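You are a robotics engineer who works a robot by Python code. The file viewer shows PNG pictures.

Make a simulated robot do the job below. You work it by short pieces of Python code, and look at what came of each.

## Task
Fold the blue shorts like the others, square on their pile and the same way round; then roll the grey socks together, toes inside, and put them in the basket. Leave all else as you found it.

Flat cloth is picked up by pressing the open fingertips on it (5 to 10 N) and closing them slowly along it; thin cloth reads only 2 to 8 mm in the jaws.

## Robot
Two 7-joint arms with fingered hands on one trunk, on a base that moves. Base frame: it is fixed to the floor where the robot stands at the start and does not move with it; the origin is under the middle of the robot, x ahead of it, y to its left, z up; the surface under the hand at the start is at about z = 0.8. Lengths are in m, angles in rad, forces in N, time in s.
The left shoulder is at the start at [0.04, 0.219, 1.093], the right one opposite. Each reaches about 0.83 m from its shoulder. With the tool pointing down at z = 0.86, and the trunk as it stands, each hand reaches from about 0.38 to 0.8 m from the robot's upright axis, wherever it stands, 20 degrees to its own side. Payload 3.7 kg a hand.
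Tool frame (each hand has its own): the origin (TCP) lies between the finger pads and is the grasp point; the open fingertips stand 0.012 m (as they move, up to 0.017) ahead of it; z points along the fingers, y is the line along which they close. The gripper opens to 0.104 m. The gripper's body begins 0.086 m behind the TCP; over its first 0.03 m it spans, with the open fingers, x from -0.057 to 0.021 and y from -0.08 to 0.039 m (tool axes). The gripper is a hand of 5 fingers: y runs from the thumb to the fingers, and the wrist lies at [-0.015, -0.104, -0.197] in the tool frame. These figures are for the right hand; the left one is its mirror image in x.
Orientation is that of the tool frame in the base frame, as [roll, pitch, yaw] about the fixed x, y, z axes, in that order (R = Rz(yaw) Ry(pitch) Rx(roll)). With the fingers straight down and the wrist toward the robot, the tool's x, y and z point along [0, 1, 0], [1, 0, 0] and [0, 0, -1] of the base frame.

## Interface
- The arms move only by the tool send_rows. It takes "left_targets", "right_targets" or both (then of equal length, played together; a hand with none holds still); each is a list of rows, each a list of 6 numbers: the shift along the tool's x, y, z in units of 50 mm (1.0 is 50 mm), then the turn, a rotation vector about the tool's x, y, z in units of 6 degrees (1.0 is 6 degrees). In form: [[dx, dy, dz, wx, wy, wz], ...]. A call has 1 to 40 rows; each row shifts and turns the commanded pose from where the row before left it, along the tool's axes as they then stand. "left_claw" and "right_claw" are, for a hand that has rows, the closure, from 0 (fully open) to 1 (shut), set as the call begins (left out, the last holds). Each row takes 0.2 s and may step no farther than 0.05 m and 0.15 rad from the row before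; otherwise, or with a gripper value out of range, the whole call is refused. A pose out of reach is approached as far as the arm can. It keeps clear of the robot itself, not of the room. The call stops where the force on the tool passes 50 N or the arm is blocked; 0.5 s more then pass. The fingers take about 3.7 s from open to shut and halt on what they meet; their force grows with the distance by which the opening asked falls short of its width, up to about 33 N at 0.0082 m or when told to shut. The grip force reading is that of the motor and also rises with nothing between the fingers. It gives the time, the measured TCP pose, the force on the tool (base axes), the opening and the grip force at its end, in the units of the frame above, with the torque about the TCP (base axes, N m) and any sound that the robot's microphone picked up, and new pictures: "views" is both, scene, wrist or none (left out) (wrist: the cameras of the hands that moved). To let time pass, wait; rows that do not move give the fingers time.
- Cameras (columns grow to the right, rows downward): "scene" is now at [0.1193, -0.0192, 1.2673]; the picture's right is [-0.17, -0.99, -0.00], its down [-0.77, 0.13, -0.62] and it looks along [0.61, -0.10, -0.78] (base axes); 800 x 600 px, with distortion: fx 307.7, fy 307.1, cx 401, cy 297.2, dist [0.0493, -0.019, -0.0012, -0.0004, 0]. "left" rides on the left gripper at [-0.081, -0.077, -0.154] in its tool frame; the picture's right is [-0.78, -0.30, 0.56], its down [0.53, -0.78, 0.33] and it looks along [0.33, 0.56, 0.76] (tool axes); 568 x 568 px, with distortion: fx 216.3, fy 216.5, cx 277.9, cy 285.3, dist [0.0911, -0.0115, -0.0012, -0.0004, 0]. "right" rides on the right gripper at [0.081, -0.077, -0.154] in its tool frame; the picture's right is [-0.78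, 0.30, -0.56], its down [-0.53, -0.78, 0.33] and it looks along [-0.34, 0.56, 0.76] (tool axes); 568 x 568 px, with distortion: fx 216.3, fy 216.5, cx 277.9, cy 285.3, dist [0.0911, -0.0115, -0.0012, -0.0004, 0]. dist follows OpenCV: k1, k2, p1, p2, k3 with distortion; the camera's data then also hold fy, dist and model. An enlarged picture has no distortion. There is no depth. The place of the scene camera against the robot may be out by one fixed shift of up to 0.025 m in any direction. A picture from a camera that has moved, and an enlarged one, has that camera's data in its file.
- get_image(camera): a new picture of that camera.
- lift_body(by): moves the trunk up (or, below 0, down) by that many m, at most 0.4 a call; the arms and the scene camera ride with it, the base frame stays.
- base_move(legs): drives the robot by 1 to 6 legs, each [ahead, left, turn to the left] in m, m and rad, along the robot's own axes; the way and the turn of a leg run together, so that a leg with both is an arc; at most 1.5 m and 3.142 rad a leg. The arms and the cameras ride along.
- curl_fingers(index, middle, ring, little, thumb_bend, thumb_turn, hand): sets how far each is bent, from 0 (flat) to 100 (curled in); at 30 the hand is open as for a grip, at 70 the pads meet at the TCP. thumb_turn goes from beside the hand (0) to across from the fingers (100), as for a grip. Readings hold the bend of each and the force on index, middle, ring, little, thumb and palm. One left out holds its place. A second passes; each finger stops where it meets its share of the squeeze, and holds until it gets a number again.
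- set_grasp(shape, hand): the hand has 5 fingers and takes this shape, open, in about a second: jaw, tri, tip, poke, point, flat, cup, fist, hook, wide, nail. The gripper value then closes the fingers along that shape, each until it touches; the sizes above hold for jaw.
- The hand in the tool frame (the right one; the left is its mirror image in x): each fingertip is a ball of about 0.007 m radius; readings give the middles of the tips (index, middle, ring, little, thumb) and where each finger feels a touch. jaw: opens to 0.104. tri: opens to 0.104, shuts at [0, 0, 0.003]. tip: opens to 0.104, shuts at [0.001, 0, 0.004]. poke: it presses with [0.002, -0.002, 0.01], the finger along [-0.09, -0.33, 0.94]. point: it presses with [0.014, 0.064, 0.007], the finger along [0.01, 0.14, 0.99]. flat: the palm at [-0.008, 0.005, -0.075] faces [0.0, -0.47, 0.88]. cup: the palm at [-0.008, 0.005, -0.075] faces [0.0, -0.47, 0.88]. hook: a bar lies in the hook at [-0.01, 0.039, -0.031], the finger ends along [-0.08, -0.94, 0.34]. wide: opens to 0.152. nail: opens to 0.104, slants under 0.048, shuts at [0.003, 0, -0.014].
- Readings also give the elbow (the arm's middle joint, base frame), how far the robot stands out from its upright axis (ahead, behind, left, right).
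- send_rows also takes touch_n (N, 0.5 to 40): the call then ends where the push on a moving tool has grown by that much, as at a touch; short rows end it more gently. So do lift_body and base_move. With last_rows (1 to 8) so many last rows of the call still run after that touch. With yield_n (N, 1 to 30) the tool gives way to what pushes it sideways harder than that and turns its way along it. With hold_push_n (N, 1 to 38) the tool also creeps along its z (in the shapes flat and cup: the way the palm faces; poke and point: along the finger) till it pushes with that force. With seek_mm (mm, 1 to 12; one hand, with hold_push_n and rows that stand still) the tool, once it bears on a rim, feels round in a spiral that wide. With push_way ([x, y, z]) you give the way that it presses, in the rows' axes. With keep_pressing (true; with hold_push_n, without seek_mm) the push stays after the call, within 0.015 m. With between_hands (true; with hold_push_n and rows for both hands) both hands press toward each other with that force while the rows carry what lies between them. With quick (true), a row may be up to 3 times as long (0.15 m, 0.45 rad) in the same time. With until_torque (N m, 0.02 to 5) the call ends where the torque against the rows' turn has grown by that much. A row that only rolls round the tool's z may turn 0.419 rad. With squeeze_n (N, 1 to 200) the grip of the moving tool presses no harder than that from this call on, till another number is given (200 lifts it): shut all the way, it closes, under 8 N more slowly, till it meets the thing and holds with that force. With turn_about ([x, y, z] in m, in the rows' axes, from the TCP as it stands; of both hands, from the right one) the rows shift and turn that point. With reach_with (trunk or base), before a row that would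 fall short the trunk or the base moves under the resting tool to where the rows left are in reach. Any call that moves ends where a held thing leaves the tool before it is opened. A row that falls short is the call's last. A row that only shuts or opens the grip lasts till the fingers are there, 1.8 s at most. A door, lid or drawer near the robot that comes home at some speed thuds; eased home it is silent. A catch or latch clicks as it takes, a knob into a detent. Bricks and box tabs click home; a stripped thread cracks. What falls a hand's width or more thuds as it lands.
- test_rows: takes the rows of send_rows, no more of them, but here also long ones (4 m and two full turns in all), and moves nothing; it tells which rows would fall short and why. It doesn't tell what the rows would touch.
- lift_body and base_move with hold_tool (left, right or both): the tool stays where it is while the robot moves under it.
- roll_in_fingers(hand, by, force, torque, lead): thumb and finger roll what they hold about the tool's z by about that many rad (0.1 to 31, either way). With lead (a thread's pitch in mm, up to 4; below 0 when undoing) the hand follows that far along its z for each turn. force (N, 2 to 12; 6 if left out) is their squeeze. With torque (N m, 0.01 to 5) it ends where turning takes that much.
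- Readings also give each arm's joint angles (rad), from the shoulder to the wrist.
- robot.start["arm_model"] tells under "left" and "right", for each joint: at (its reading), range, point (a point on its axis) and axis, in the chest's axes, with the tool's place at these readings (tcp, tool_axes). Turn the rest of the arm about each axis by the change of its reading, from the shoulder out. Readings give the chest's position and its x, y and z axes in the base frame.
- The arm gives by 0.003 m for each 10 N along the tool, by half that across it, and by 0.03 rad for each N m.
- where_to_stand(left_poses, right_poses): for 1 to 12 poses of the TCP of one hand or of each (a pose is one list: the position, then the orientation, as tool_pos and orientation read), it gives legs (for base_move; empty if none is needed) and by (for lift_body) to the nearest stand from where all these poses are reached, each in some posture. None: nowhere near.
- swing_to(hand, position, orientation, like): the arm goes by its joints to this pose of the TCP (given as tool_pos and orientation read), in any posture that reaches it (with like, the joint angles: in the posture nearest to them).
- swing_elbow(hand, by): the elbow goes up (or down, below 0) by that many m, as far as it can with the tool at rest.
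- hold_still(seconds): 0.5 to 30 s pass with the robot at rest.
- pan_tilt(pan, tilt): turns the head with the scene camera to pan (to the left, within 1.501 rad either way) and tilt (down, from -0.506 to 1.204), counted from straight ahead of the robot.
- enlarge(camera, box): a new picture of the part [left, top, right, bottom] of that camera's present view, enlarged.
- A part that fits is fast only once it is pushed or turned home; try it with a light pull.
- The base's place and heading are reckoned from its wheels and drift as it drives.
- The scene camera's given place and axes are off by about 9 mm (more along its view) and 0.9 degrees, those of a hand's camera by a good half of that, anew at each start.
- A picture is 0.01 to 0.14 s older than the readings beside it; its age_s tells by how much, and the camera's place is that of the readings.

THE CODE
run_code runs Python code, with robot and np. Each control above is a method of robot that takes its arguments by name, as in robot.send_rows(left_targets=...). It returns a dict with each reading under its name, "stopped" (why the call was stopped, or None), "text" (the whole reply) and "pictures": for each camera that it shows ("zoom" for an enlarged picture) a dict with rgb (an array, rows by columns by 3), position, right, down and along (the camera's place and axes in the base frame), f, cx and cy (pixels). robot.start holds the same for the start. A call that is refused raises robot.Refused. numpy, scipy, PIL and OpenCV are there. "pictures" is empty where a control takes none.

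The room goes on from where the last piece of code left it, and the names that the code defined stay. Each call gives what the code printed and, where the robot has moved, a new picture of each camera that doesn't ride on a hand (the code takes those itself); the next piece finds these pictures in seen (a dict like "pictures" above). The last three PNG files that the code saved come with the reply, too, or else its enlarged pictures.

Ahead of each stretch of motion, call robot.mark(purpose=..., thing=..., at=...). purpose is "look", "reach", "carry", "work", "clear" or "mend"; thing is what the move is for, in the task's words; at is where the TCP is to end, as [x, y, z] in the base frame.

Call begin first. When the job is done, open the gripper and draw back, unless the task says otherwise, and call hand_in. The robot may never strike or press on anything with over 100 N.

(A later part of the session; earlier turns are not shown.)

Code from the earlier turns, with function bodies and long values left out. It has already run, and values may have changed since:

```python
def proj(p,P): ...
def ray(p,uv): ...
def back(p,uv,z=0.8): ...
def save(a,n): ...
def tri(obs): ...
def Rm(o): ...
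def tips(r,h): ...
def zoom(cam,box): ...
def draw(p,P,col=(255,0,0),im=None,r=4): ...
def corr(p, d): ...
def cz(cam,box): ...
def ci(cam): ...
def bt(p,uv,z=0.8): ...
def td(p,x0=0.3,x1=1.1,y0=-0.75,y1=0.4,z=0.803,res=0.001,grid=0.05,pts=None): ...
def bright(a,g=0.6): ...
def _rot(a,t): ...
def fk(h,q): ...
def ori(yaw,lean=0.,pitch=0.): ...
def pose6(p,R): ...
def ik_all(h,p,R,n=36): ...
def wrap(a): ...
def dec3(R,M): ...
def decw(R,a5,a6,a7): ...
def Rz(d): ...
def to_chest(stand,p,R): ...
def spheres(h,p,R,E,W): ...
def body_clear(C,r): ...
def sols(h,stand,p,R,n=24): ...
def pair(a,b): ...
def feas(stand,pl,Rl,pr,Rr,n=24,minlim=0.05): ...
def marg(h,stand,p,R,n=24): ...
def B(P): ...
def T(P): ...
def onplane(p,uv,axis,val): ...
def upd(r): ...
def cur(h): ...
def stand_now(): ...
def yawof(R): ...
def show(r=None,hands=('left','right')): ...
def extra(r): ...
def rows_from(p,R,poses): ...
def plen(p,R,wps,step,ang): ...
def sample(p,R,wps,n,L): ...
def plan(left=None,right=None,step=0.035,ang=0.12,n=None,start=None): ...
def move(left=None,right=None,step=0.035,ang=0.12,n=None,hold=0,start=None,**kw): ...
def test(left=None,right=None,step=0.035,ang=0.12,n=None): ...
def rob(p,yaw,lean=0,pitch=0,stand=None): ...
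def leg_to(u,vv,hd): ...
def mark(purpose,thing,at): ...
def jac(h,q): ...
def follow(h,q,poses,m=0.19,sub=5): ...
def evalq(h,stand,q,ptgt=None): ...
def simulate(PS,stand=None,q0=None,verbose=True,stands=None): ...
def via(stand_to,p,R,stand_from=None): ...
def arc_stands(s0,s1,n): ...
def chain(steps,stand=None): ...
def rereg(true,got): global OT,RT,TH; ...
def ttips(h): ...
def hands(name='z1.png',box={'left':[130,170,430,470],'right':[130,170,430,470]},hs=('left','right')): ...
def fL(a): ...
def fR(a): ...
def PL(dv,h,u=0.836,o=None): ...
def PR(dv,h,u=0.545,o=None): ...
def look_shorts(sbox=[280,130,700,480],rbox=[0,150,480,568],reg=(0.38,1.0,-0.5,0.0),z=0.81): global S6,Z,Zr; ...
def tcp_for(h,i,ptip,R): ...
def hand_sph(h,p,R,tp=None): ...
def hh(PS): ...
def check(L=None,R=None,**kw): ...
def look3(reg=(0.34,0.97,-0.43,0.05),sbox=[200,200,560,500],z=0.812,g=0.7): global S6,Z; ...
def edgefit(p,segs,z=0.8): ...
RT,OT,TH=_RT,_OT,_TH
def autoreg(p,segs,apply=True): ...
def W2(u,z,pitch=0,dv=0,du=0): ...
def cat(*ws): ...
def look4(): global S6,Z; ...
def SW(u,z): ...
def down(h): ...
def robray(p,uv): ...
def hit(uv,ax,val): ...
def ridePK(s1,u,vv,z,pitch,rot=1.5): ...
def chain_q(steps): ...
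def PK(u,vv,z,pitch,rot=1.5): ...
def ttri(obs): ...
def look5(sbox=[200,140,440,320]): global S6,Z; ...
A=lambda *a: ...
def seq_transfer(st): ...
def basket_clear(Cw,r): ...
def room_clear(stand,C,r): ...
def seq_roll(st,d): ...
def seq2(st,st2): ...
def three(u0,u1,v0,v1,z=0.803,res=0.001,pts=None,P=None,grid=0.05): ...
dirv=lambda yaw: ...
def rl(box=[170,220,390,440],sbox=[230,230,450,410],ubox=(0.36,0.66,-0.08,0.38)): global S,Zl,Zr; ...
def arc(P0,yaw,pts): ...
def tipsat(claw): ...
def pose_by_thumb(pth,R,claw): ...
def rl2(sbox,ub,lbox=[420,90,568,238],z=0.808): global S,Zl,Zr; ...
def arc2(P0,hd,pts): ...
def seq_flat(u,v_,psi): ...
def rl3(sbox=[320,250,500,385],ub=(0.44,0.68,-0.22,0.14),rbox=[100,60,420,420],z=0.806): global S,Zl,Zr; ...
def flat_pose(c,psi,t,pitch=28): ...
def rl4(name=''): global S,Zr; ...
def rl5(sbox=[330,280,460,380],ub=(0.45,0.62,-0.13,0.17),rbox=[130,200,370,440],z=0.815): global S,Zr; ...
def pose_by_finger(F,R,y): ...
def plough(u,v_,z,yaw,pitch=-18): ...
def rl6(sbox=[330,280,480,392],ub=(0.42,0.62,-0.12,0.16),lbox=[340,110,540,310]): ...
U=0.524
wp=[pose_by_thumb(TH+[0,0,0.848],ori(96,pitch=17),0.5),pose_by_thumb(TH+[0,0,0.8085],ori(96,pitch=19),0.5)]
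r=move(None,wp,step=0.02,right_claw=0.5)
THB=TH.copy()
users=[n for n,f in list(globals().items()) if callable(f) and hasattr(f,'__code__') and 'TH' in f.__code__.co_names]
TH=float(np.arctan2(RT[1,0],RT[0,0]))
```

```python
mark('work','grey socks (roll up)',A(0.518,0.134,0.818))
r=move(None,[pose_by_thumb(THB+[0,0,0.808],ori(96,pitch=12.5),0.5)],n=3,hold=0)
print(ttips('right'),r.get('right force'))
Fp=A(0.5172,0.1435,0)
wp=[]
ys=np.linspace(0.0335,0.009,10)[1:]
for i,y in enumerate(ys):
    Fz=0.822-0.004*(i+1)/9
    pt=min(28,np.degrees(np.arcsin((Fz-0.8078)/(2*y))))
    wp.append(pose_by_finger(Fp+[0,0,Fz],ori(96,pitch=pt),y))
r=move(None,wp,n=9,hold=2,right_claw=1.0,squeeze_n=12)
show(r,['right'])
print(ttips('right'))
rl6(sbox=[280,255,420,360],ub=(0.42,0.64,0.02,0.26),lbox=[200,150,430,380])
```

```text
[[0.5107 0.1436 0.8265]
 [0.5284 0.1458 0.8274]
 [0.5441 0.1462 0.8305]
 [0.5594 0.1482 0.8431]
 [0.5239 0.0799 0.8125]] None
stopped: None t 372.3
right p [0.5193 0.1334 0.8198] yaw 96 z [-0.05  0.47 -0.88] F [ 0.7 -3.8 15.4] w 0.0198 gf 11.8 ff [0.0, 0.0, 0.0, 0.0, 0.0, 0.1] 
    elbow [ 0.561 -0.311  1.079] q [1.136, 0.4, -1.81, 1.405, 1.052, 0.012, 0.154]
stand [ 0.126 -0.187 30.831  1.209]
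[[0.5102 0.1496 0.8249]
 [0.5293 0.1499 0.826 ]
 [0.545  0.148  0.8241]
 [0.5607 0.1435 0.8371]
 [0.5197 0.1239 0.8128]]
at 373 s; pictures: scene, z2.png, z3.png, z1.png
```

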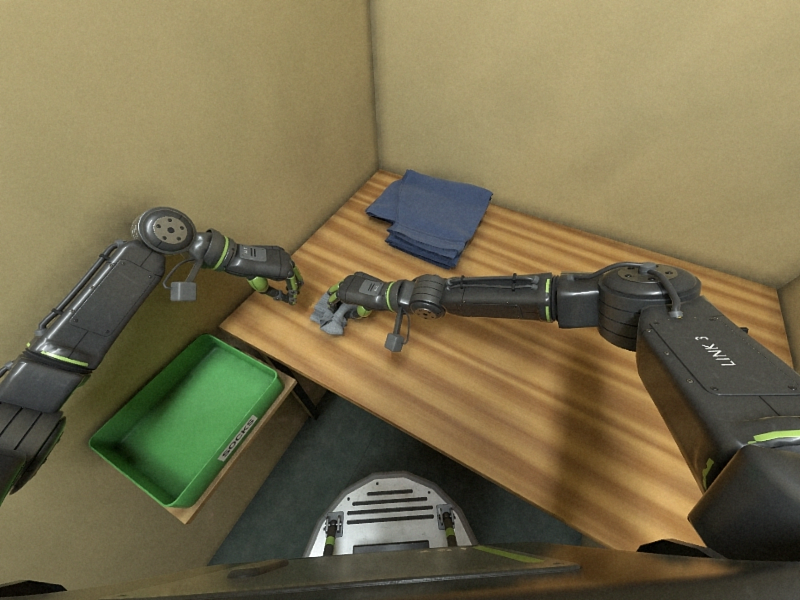

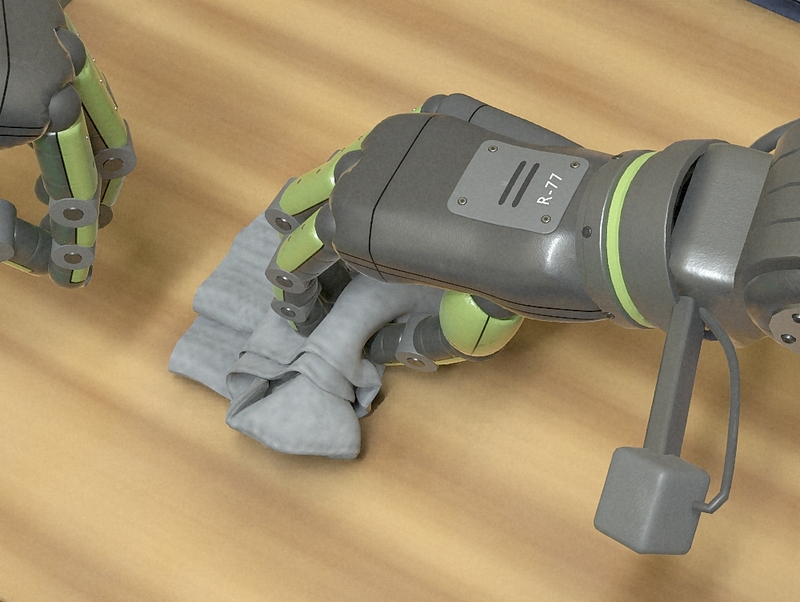

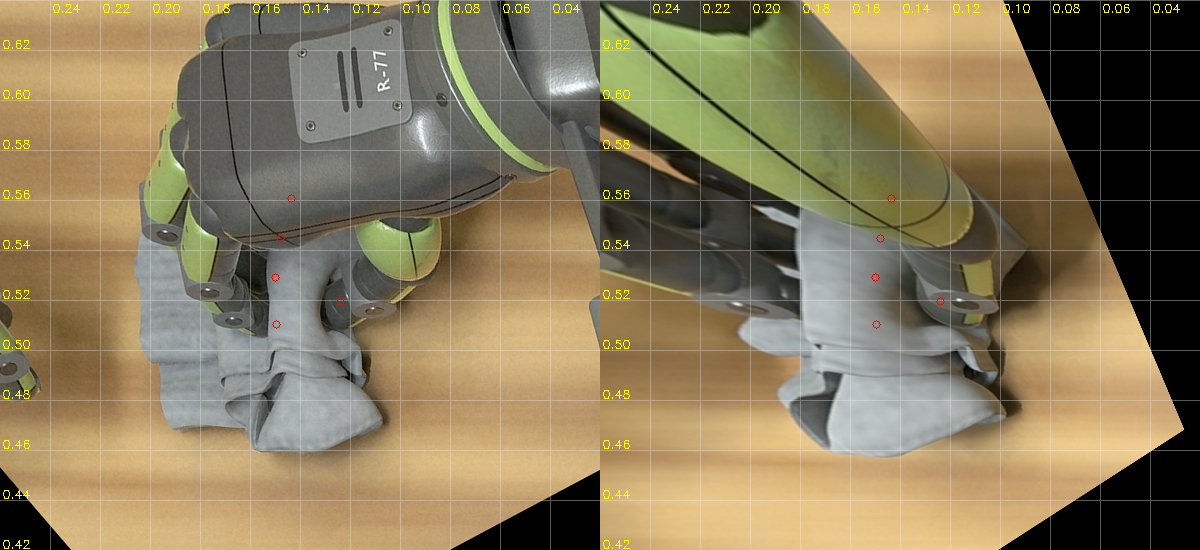

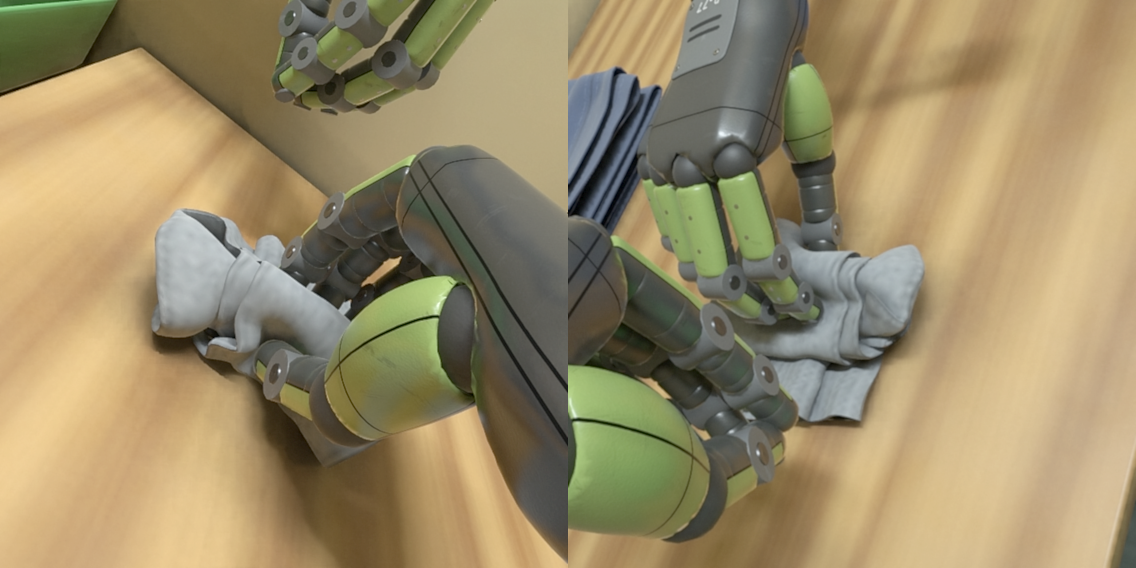

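```python
P0=A(0.5262,0.064,0.818)
dr=[(A(0.5205,0.122,0.8225),ori(96,pitch=28)),(A(0.5262,0.064,0.8225),ori(96,pitch=28))]
fl=arc2(P0,96,[(0.006,0.017,96,18),(0.022,0.027,96,3),(0.043,0.026,96,-13),(0.060,0.018,96,-25)])
_=check(None,dr+fl)
t=test(None,dr+fl,step=0.015)
if 'every row is in reach' in t['text']:
    mark('work','grey socks (roll up)',fl[-1][0])
    r=move(None,dr,step=0.018)
    r=move(None,fl,step=0.018)
    show(r,['right'])
    print(ttips('right'))
    rl6(sbox=[290,260,430,365],ub=(0.42,0.62,-0.02,0.23),lbox=[130,120,430,420])
```

```text
sim left  room -0.001 body 0.157 lim 0.67 err 0.000 E [0.095 0.27  1.015] q [ 0.65  0.66 -0.57  1.54  1.43 -1.34 -0.9 ]
  sim right room 0.080 body 0.095 lim 0.33 err 0.000 E [ 0.518 -0.159  1.165] q [ 1.45 -0.07 -1.95  0.97  1.71 -0.99 -0.11]
  sim pair 0.016
  hands min 0.018 end 0.018 rows 10
13 rows: every row is in reach
right fingertips at the last pose, as now bent (base frame): [[0.526, 0.059, 0.816], [0.543, 0.058, 0.818], [0.559, 0.055, 0.82], [0.575, 0.06, 0.832], [0.531, 0.033, 0.831]]
stopped: None t 376.1
right p [0.5195 0.1223 0.8292] yaw 96 z [ 0.04 -0.44 -0.9 ] F [ 0.1 -0.1  2.2] w 0.0163 gf 12.0 ff [0.0, 0.1, 0.0, 0.1, 0.0, 0.0] 
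    elbow [ 0.52  -0.162  1.152] q [1.405, -0.077, -1.887, 0.953, 1.637, -1.038, -0.094]
stand [ 0.126 -0.187 30.831  1.209]
[[0.5112 0.1324 0.8208]
 [0.5295 0.1342 0.82  ]
 [0.5453 0.135  0.824 ]
 [0.5608 0.1422 0.8345]
 [0.5209 0.1111 0.8332]]
at 376 s; pictures: scene, z2.png, z3.png, z1.png
```

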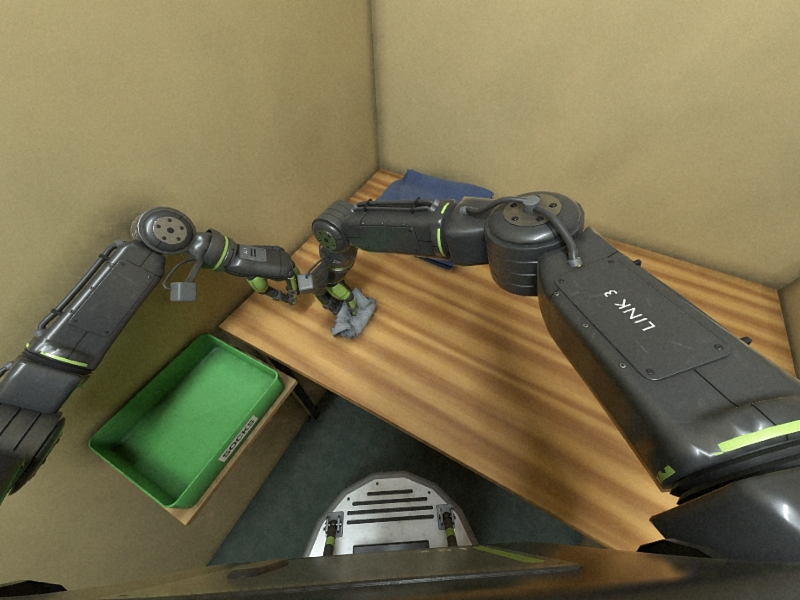

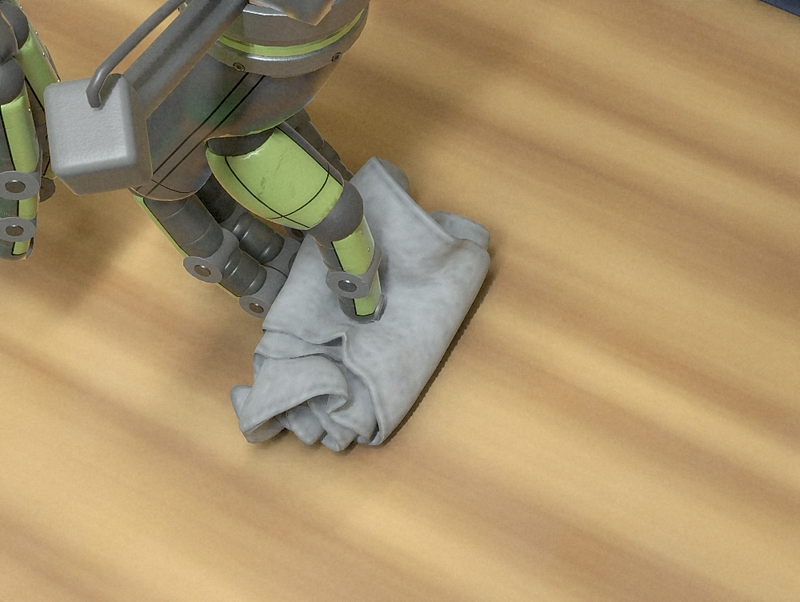

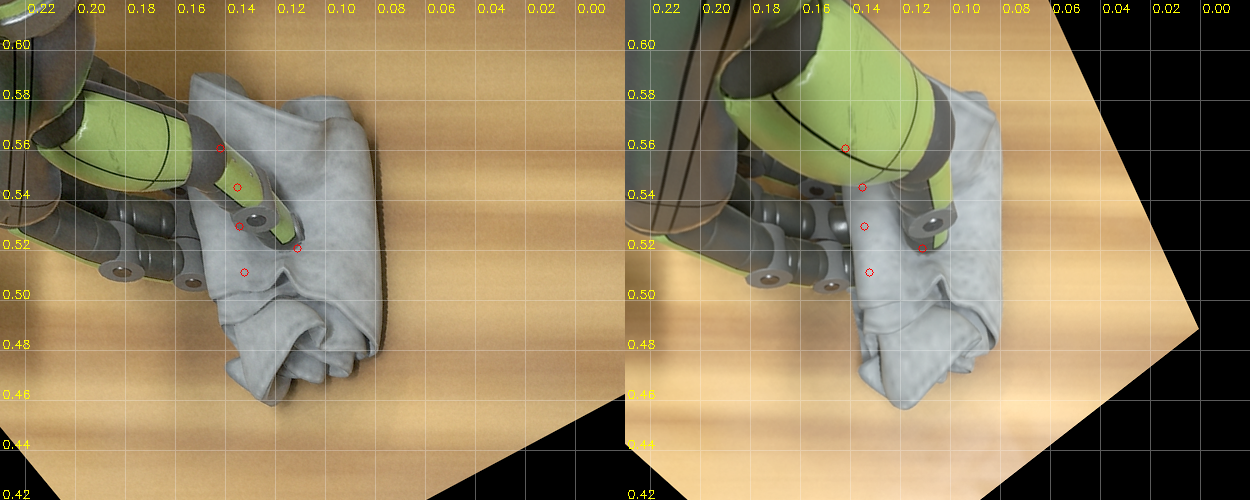

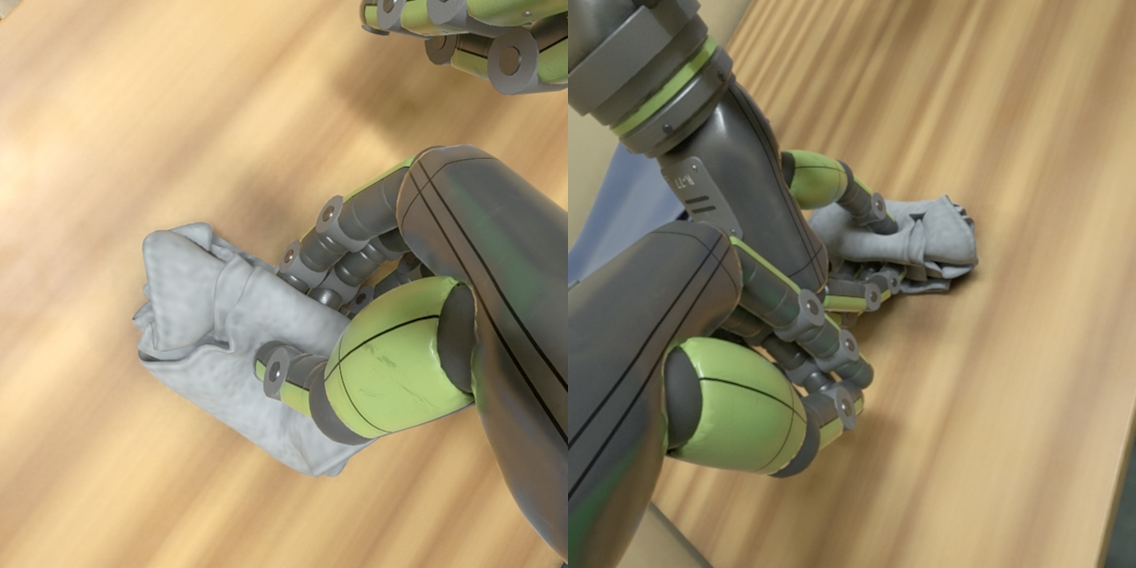

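```python
mark('clear','grey socks',A(0.52,0.135,0.885))
wp=[pose_by_thumb(A(0.5207,0.113,0.833),ori(96,pitch=-16),0.82),pose_by_thumb(A(0.5204,0.116,0.832),ori(96,pitch=-6),0.70),pose_by_thumb(A(0.520,0.118,0.832),ori(96,pitch=0),0.60)]
r=move(None,wp,n=7,right_claw=0.58)
show(r,['right'])
print(ttips('right'))
rl6(sbox=[290,260,430,365],ub=(0.42,0.62,-0.02,0.23),lbox=[130,120,430,420])
```

```text
stopped: None t 378.1
right p [0.5176 0.1461 0.8349] yaw 96 z [ 0.01  0.01 -1.  ] F [ 0.3 -0.9  0.7] w 0.0441 gf 0.0 ff [0.1, 0.0, 0.0, 0.1, 0.0, 0.0] 
    elbow [ 0.557 -0.24   1.12 ] q [1.295, 0.195, -1.744, 1.306, 1.323, -0.634, 0.04]
stand [ 0.126 -0.187 30.831  1.208]
[[0.508  0.1743 0.8313]
 [0.5261 0.1772 0.8311]
 [0.5412 0.1778 0.8353]
 [0.5569 0.1819 0.8479]
 [0.521  0.1158 0.8316]]
at 379 s; pictures: scene, z2.png, z3.png, z1.png
```

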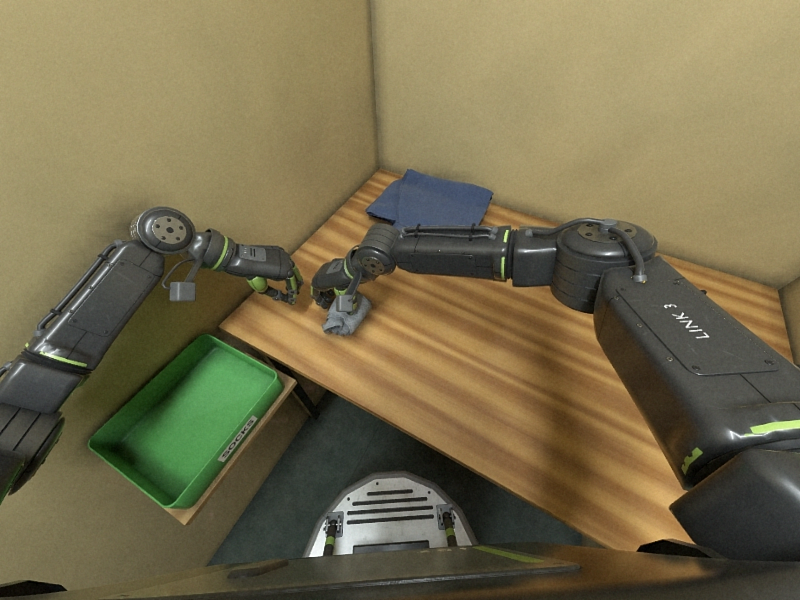

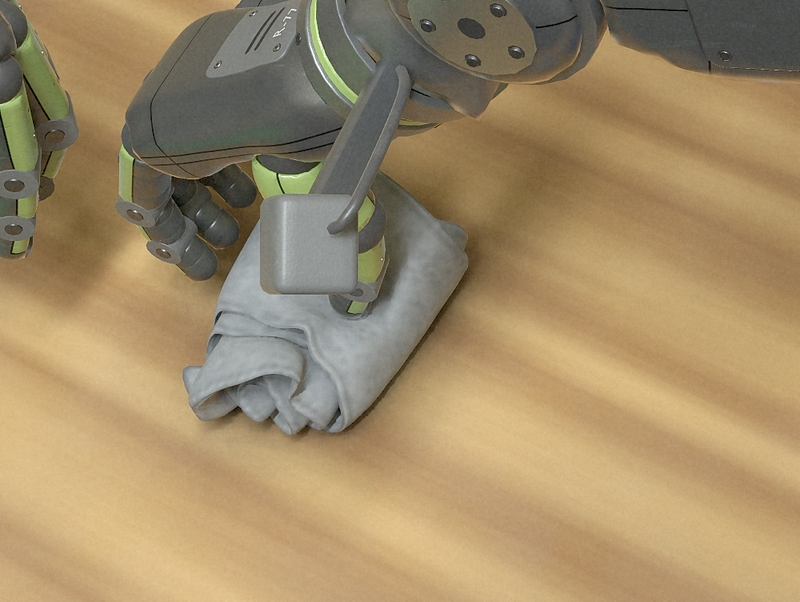

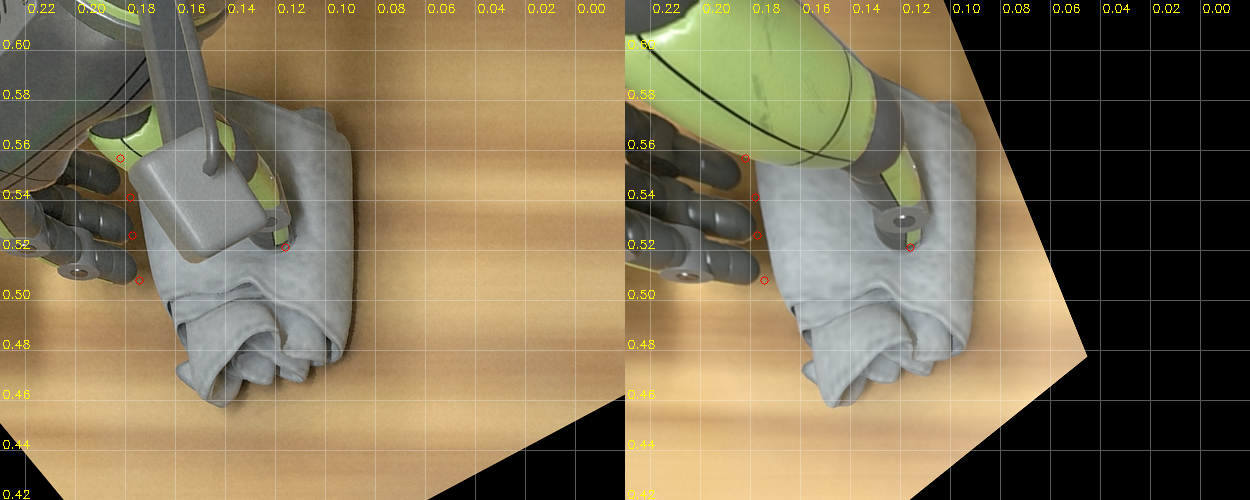

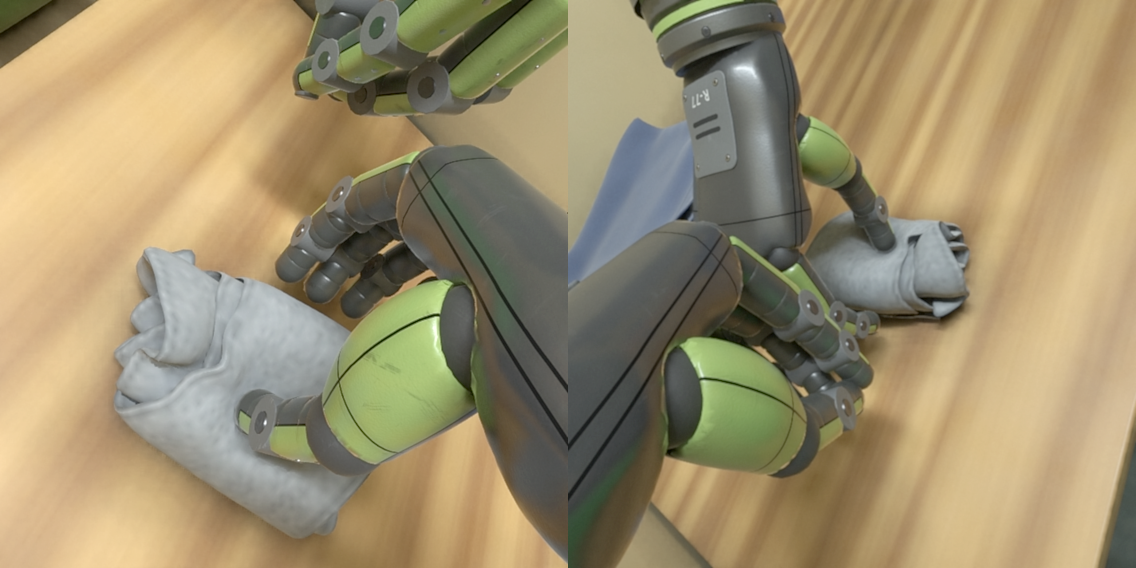

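```python
Lp,LR=cur('left')
Rw=[(A(0.520,0.142,0.885),ori(95,pitch=6)),(A(0.545,0.0,0.92),ori(80,pitch=8)),(A(0.55,-0.13,0.93),ori(60,pitch=8))]
Lw=[(Lp,LR),(A(0.485,0.18,0.885),ori(-62,pitch=3)),(A(0.518,0.125,0.868),ori(-84))]
s0=stand_now()
for hd,Lc,Le in [(58,(A(0.45,0.105,0.905),ori(-35)),(A(0.23,0.25,0.785),ori(0))),(62,(A(0.455,0.10,0.905),ori(-35)),(A(0.23,0.25,0.785),ori(0))),(66,(A(0.47,0.10,0.905),ori(-35)),(A(0.23,0.25,0.785),ori(0)))]:
    print('heading',hd)
    st=(s0[0],s0[1],hd,s0[3])
    p,Rr=via(s0,Lc[0],Lc[1],st); print(' hand after turn',p)
    _=chain([('move',Lw,Rw),('move',[(A(0.518,0.125,0.81),ori(-84))],None),('move',[(A(0.51,0.122,0.875),ori(-78)),Lc],None),('ride',st),('move',[(Le[0]+[0,0,0.09],Le[1]),Le],None)])
```

```text
heading 58
 hand after turn [0.2811 0.2209 0.905 ]
move
  sim left  room 0.001 body 0.112 lim 0.39 err 0.000 E [0.23  0.219 1.039] q [ 0.95  0.28 -0.83  1.11  1.44 -1.61 -1.4 ]
  sim right room 0.121 body 0.127 lim 0.67 err 0.000 E [ 0.524 -0.539  1.162] q [ 1.2   1.21 -1.59  2.37  0.6  -0.86  0.96]
  sim pair 0.010
move
  sim left  room 0.078 body 0.102 lim 0.44 err 0.000 E [0.23  0.204 1.024] q [ 0.89  0.24 -0.86  0.98  1.4  -1.53 -1.53]
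  sim right room 0.121 body 0.129 lim 0.98 err 0.000 E [ 0.524 -0.539  1.162] q [ 1.2   1.21 -1.59  2.37  0.6  -0.86  0.96]
  sim pair 0.179
move
  sim left  room 0.040 body 0.110 lim 0.43 err 0.000 E [0.11  0.25  0.995] q [ 0.62  0.58 -0.69  1.94  1.06 -1.37 -0.27]
  sim right room 0.121 body 0.129 lim 0.98 err 0.000 E [ 0.524 -0.539  1.162] q [ 1.2   1.21 -1.59  2.37  0.6  -0.86  0.96]
  sim pair 0.173
ride
  sim left  room 0.041 body 0.140 lim 0.64 err 0.000 E [-0.088  0.194  0.995] q [ 0.62  0.58 -0.69  1.94  1.06 -1.37 -0.27]
  sim right room 0.137 body 0.129 lim 0.98 err 0.000 E [ 0.641 -0.318  1.162] q [ 1.2   1.21 -1.59  2.37  0.6  -0.86  0.96]
  sim pair 0.187
move
  sim left  room 0.049 body 0.151 lim 0.69 err 0.000 E [-0.144  0.15   0.973] q [ 0.35  0.67 -0.66  1.79  0.98 -1.05 -0.41]
  sim right room 0.227 body 0.129 lim 0.98 err 0.000 E [ 0.641 -0.318  1.162] q [ 1.2   1.21 -1.59  2.37  0.6  -0.86  0.96]
  sim pair 0.226
heading 62
 hand after turn [0.2591 0.2291 0.905 ]
move
  sim left  room 0.001 body 0.112 lim 0.39 err 0.000 E [0.23  0.219 1.039] q [ 0.95  0.28 -0.83  1.11  1.44 -1.61 -1.4 ]
  sim right room 0.121 body 0.127 lim 0.67 err 0.000 E [ 0.524 -0.539  1.162] q [ 1.2   1.21 -1.59  2.37  0.6  -0.86  0.96]
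  sim pair 0.010
move
  sim left  room 0.078 body 0.102 lim 0.44 err 0.000 E [0.23  0.204 1.024] q [ 0.89  0.24 -0.86  0.98  1.4  -1.53 -1.53]
  sim right room 0.121 body 0.129 lim 0.98 err 0.000 E [ 0.524 -0.539  1.162] q [ 1.2   1.21 -1.59  2.37  0.6  -0.86  0.96]
  sim pair 0.179
move
  sim left  room 0.043 body 0.110 lim 0.43 err 0.000 E [0.116 0.247 0.994] q [ 0.63  0.56 -0.7   1.93  1.05 -1.37 -0.26]
  sim right room 0.121 body 0.129 lim 0.98 err 0.000 E [ 0.524 -0.539  1.162] q [ 1.2   1.21 -1.59  2.37  0.6  -0.86  0.96]
  sim pair 0.173
ride
  sim left  room 0.044 body 0.137 lim 0.64 err 0.000 E [-0.107  0.179  0.994] q [ 0.63  0.56 -0.7   1.93  1.05 -1.37 -0.26]
  sim right room 0.140 body 0.129 lim 0.98 err 0.000 E [ 0.649 -0.282  1.162] q [ 1.2   1.21 -1.59  2.37  0.6  -0.86  0.96]
  sim pair 0.180
move
  sim left  room 0.050 body 0.138 lim 0.70 err 0.000 E [-0.139  0.139  0.968] q [ 0.42  0.59 -0.71  1.74  0.98 -1.08 -0.45]
  sim right room 0.227 body 0.129 lim 0.98 err 0.000 E [ 0.649 -0.282  1.162] q [ 1.2   1.21 -1.59  2.37  0.6  -0.86  0.96]
  sim pair 0.215
heading 66
 hand after turn [0.2421 0.246  0.905 ]
move
  sim left  room 0.001 body 0.112 lim 0.39 err 0.000 E [0.23  0.219 1.039] q [ 0.95  0.28 -0.83  1.11  1.44 -1.61 -1.4 ]
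  sim right room 0.121 body 0.127 lim 0.67 err 0.000 E [ 0.524 -0.539  1.162] q [ 1.2   1.21 -1.59  2.37  0.6  -0.86  0.96]
  sim pair 0.010
move
  sim left  room 0.078 body 0.102 lim 0.44 err 0.000 E [0.23  0.204 1.024] q [ 0.89  0.24 -0.86  0.98  1.4  -1.53 -1.53]
  sim right room 0.121 body 0.129 lim 0.98 err 0.000 E [ 0.524 -0.539  1.162] q [ 1.2   1.21 -1.59  2.37  0.6  -0.86  0.96]
  sim pair 0.179
move
  sim left  room 0.045 body 0.110 lim 0.43 err 0.000 E [0.129 0.243 0.995] q [ 0.66  0.52 -0.71  1.88  1.05 -1.37 -0.27]
  sim right room 0.121 body 0.129 lim 0.98 err 0.000 E [ 0.524 -0.539  1.162] q [ 1.2   1.21 -1.59  2.37  0.6  -0.86  0.96]
  sim pair 0.173
ride
  sim left  room 0.047 body 0.133 lim 0.64 err 0.000 E [-0.119  0.167  0.995] q [ 0.66  0.52 -0.71  1.88  1.05 -1.37 -0.27]
  sim right room 0.142 body 0.129 lim 0.98 err 0.000 E [ 0.654 -0.245  1.162] q [ 1.2   1.21 -1.59  2.37  0.6  -0.86  0.96]
  sim pair 0.175
move
  sim left  room 0.050 body 0.125 lim 0.71 err 0.000 E [-0.134  0.129  0.965] q [ 0.48  0.52 -0.77  1.67  0.99 -1.1  -0.49]
  sim right room 0.215 body 0.129 lim 0.98 err 0.000 E [ 0.654 -0.245  1.162] q [ 1.2   1.21 -1.59  2.37  0.6  -0.86  0.96]
  sim pair 0.189
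at 379 s; pictures: none, as the robot has not moved
```

```python
mark('clear','grey socks',A(0.55,-0.13,0.92))
r=move(None,[(A(0.519,0.145,0.862),ori(96,pitch=3)),(A(0.523,0.115,0.892),ori(93,pitch=6))],n=4,right_claw=0.5)
Rw=[(A(0.545,0.0,0.915),ori(80,pitch=8)),(A(0.555,-0.13,0.92),ori(60,pitch=8))]
Lw=[(A(0.480,0.185,0.887),ori(-60,pitch=3)),(A(0.516,0.128,0.875),ori(-84))]
mark('reach','grey socks (roll)',A(0.518,0.125,0.81))
r=move(Lw,Rw,n=13,left_claw=0.08,right_claw=0.1)
show(r,['left','right'])
print(ttips('left'))
a=cz('scene',[290,260,430,365]); b=ci('left')
save(a['rgb'],'z2.png') if False else None
three(0.42,0.62,0.02,0.23,z=0.815,res=0.0004,P=[a,b],grid=0.02,pts=ttips('left'))
```

```text
stopped: None t 383.7
left p [0.5171 0.1271 0.8753] yaw -84 z [-0.    0.01 -1.  ] F [ 0.2  0.  -0.3] w 0.0939 gf 0.0 ff [0.0, 0.1, 0.1, 0.0, 0.0, 0.0] 
    elbow [0.228 0.222 1.039] q [0.939, 0.314, -0.815, 1.173, 1.443, -1.637, -1.372]
right p [ 0.5557 -0.1295  0.9191] yaw 60 z [ 0.07  0.13 -0.99] F [-0.2 -0.1  0. ] w 0.095 gf 0.1 ff [0.0, 0.0, 0.0, 0.0, 0.0, 0.1] 
    elbow [ 0.53  -0.54   1.153] q [1.155, 1.185, -1.564, 2.354, 0.559, -0.859, 0.963]
stand [ 0.126 -0.187 30.831  1.208]
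[[0.5166 0.0715 0.8706]
 [0.5329 0.0735 0.871 ]
 [0.5507 0.0748 0.8747]
 [0.5652 0.0776 0.8923]
 [0.5117 0.1831 0.8745]]
at 384 s; pictures: scene, 678_zoom.png
```

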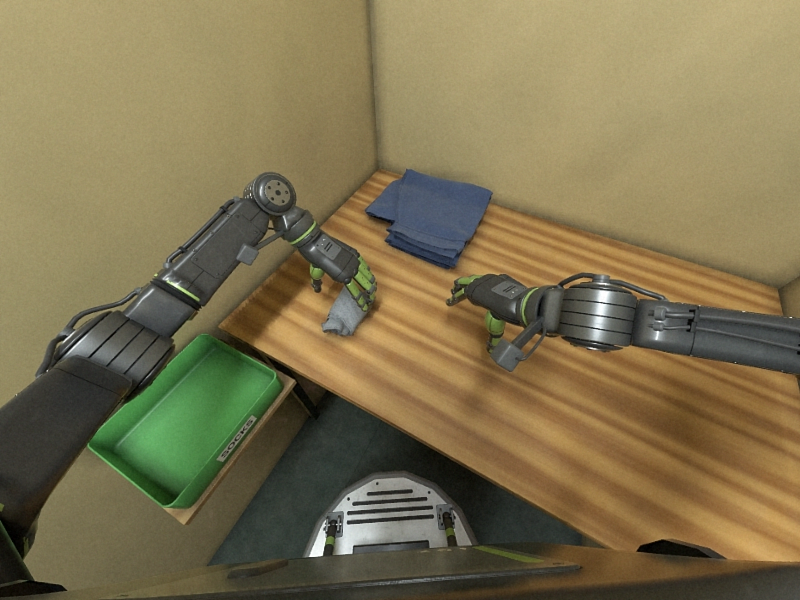

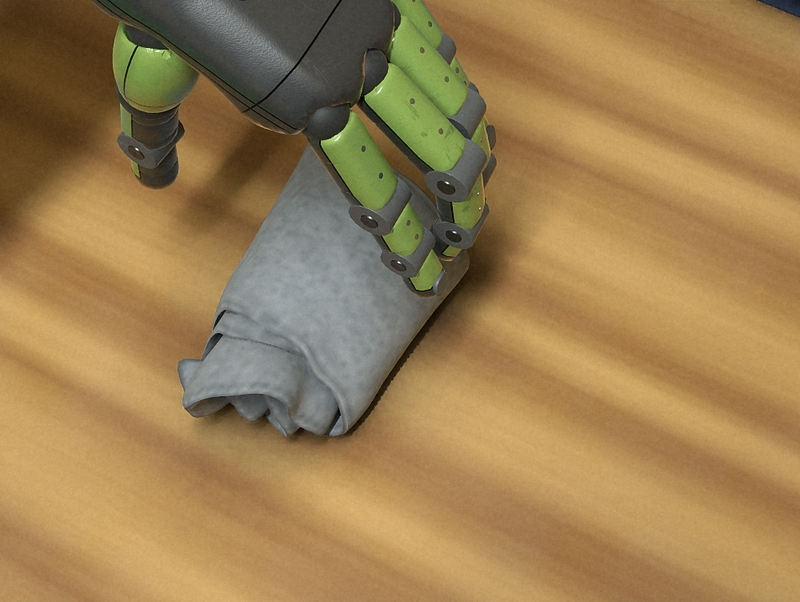

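```python
c=ci('right')
o=three(0.42,0.62,0.02,0.23,z=0.815,res=0.0004,P=[a,b,c],grid=0.02,pts=ttips('left'))
print(type(o))
from PIL import Image
if isinstance(o,np.ndarray): Image.fromarray(o).save('z3.png')
Image.fromarray(np.hstack([b['rgb'],c['rgb']])).save('z1.png')
```

```text
<class 'numpy.ndarray'>
at 384 s; pictures: z3.png, z1.png
```

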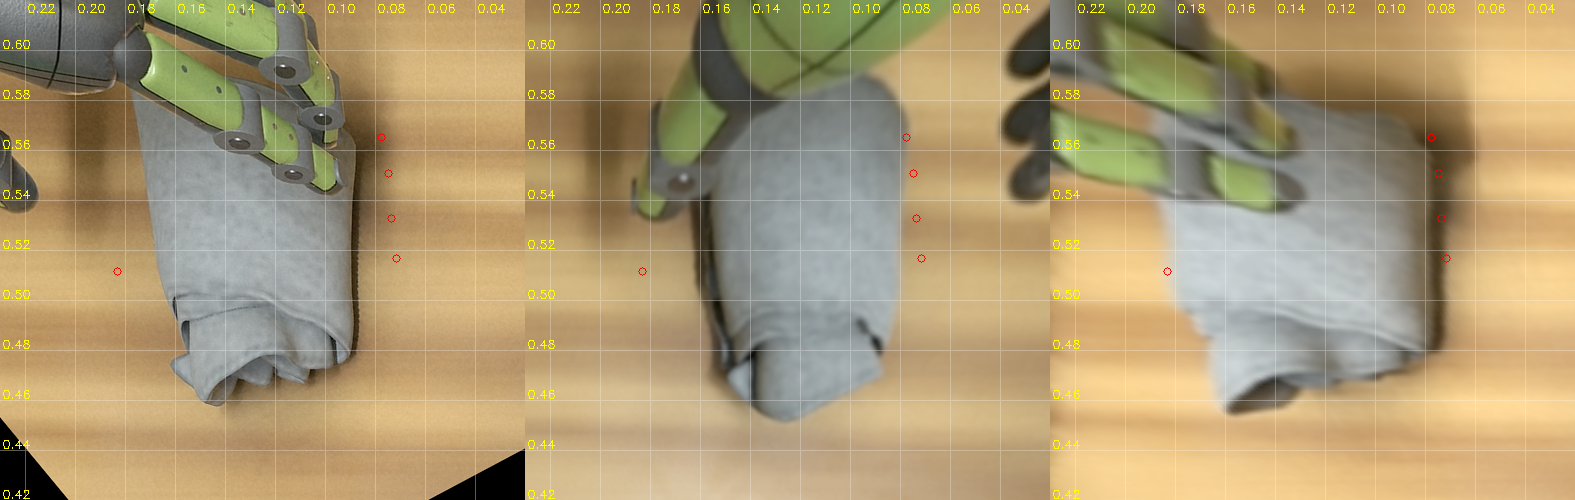

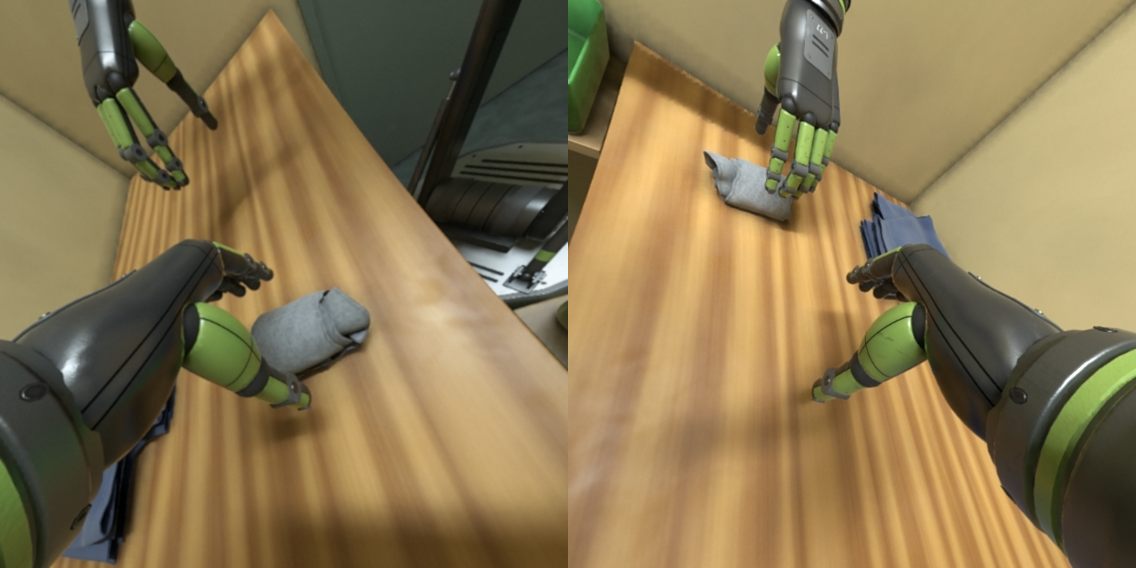

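```python
mark('reach','grey socks (roll)',A(0.520,0.122,0.81))
r=move([(A(0.520,0.1225,0.84),ori(-85,pitch=-1.5)),(A(0.520,0.1225,0.8135),ori(-85,pitch=-1.5))],None,step=0.018)
show(r,['left']); print(ttips('left'))
r=move([(A(0.520,0.1225,0.8125),ori(-85,pitch=-1.5))],None,n=1,hold=15,left_claw=1.0,squeeze_n=8,hold_push_n=3)
show(r,['left']); print(ttips('left'))
a=cz('scene',[290,260,430,365]); Image.fromarray(a['rgb']).save('z2.png')
b=cz('left',[190,230,420,460]); c=cz('right',[110,110,270,270])
import cv2
Image.fromarray(np.hstack([cv2.resize(b['rgb'],(600,600)),cv2.resize(c['rgb'],(600,600))])).save('z1.png')
```

```text
stopped: None t 385.6
left p [0.5197 0.1238 0.8134] yaw -85 z [ 0.01  0.02 -1.  ] F [-0.1 -0.1  0.1] w 0.0939 gf 0.0 ff [0.0, 0.1, 0.0, 0.1, 0.1, 0.0] 
    elbow [0.229 0.205 1.022] q [0.883, 0.267, -0.85, 1.045, 1.384, -1.545, -1.508]
stand [ 0.126 -0.187 30.831  1.208]
[[0.5184 0.0682 0.8079]
 [0.5347 0.07   0.8084]
 [0.5524 0.0709 0.8124]
 [0.5669 0.0732 0.8301]
 [0.5153 0.1798 0.8134]]
stopped: None t 389.3
left p [0.52   0.1219 0.8124] yaw -85 z [-0.01  0.03 -1.  ] F [ 0.5 -0.8  3. ] w 0.0122 gf 5.6 ff [0.0, 0.3, 0.1, 0.0, 0.1, 0.1] 
    elbow [0.232 0.202 1.023] q [0.888, 0.257, -0.855, 1.03, 1.381, -1.548, -1.504]
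stand [ 0.126 -0.187 30.831  1.208]
[[0.5151 0.1188 0.808 ]
 [0.5312 0.1219 0.8082]
 [0.5492 0.1233 0.8129]
 [0.5671 0.068  0.8294]
 [0.5177 0.1515 0.81  ]]
at 390 s; pictures: scene, z2.png, z1.png
```

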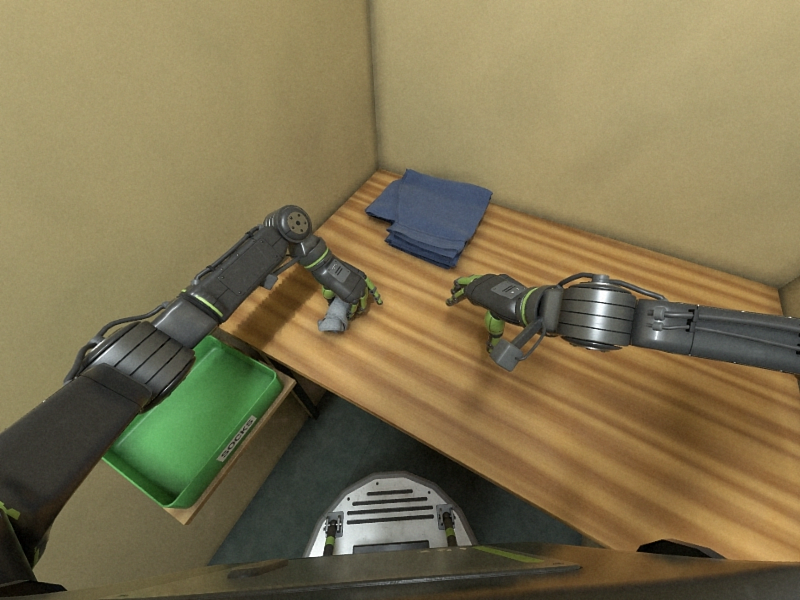

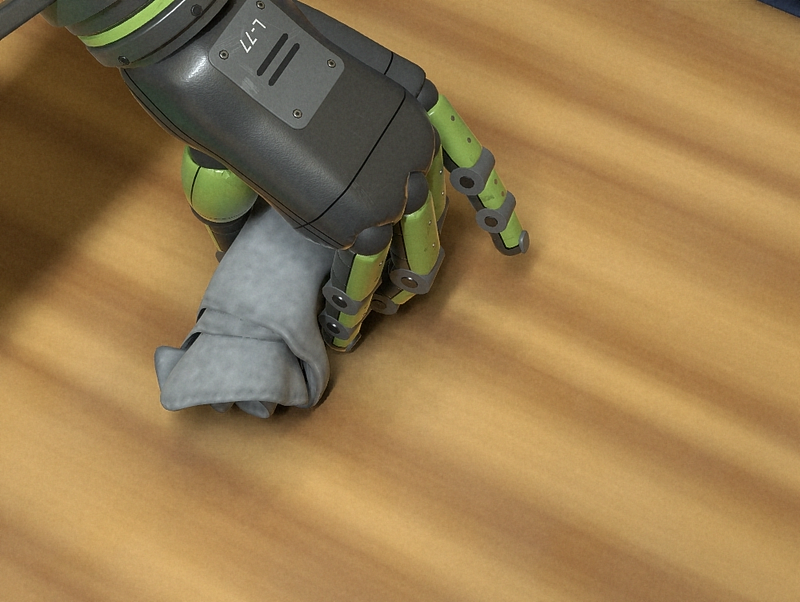

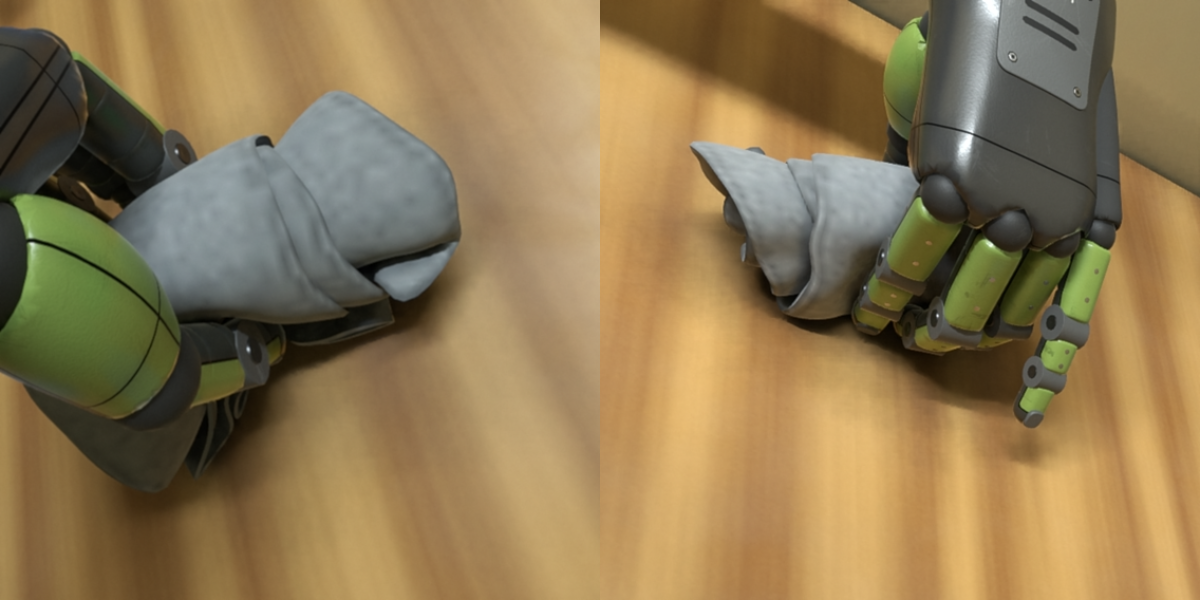

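```python
mark('carry','grey socks (roll)',A(0.225,0.25,0.78))
r=move([(A(0.519,0.122,0.84),ori(-84)),(A(0.508,0.120,0.88),ori(-74)),(A(0.468,0.10,0.905),ori(-35))],None,step=0.025)
show(r,['left']); print(ttips('left'))
a=cz('scene',[290,250,450,370]); Image.fromarray(a['rgb']).save('z2.png')
b=cz('left',[170,210,440,480]); c=cz('right',[20,20,260,260])
Image.fromarray(np.hstack([cv2.resize(b['rgb'],(700,700)),cv2.resize(c['rgb'],(700,700))])).save('z1.png')
```

```text
stopped: None t 391.9
left p [0.4679 0.1002 0.9041] yaw -34 z [ 0.  0. -1.] F [ 0.4 -0.1 -0.5] w 0.0099 gf 8.0 ff [0.0, 0.1, 0.1, 0.0, 0.0, 0.1] 
    elbow [0.125 0.239 0.992] q [0.625, 0.538, -0.679, 1.916, 1.038, -1.379, -0.271]
stand [ 0.126 -0.187 30.831  1.208]
[[0.4674 0.0944 0.8998]
 [0.4752 0.1088 0.9   ]
 [0.4853 0.1236 0.9048]
 [0.539  0.1027 0.9229]
 [0.4507 0.1145 0.9021]]
at 392 s; pictures: scene, z2.png, z1.png
```

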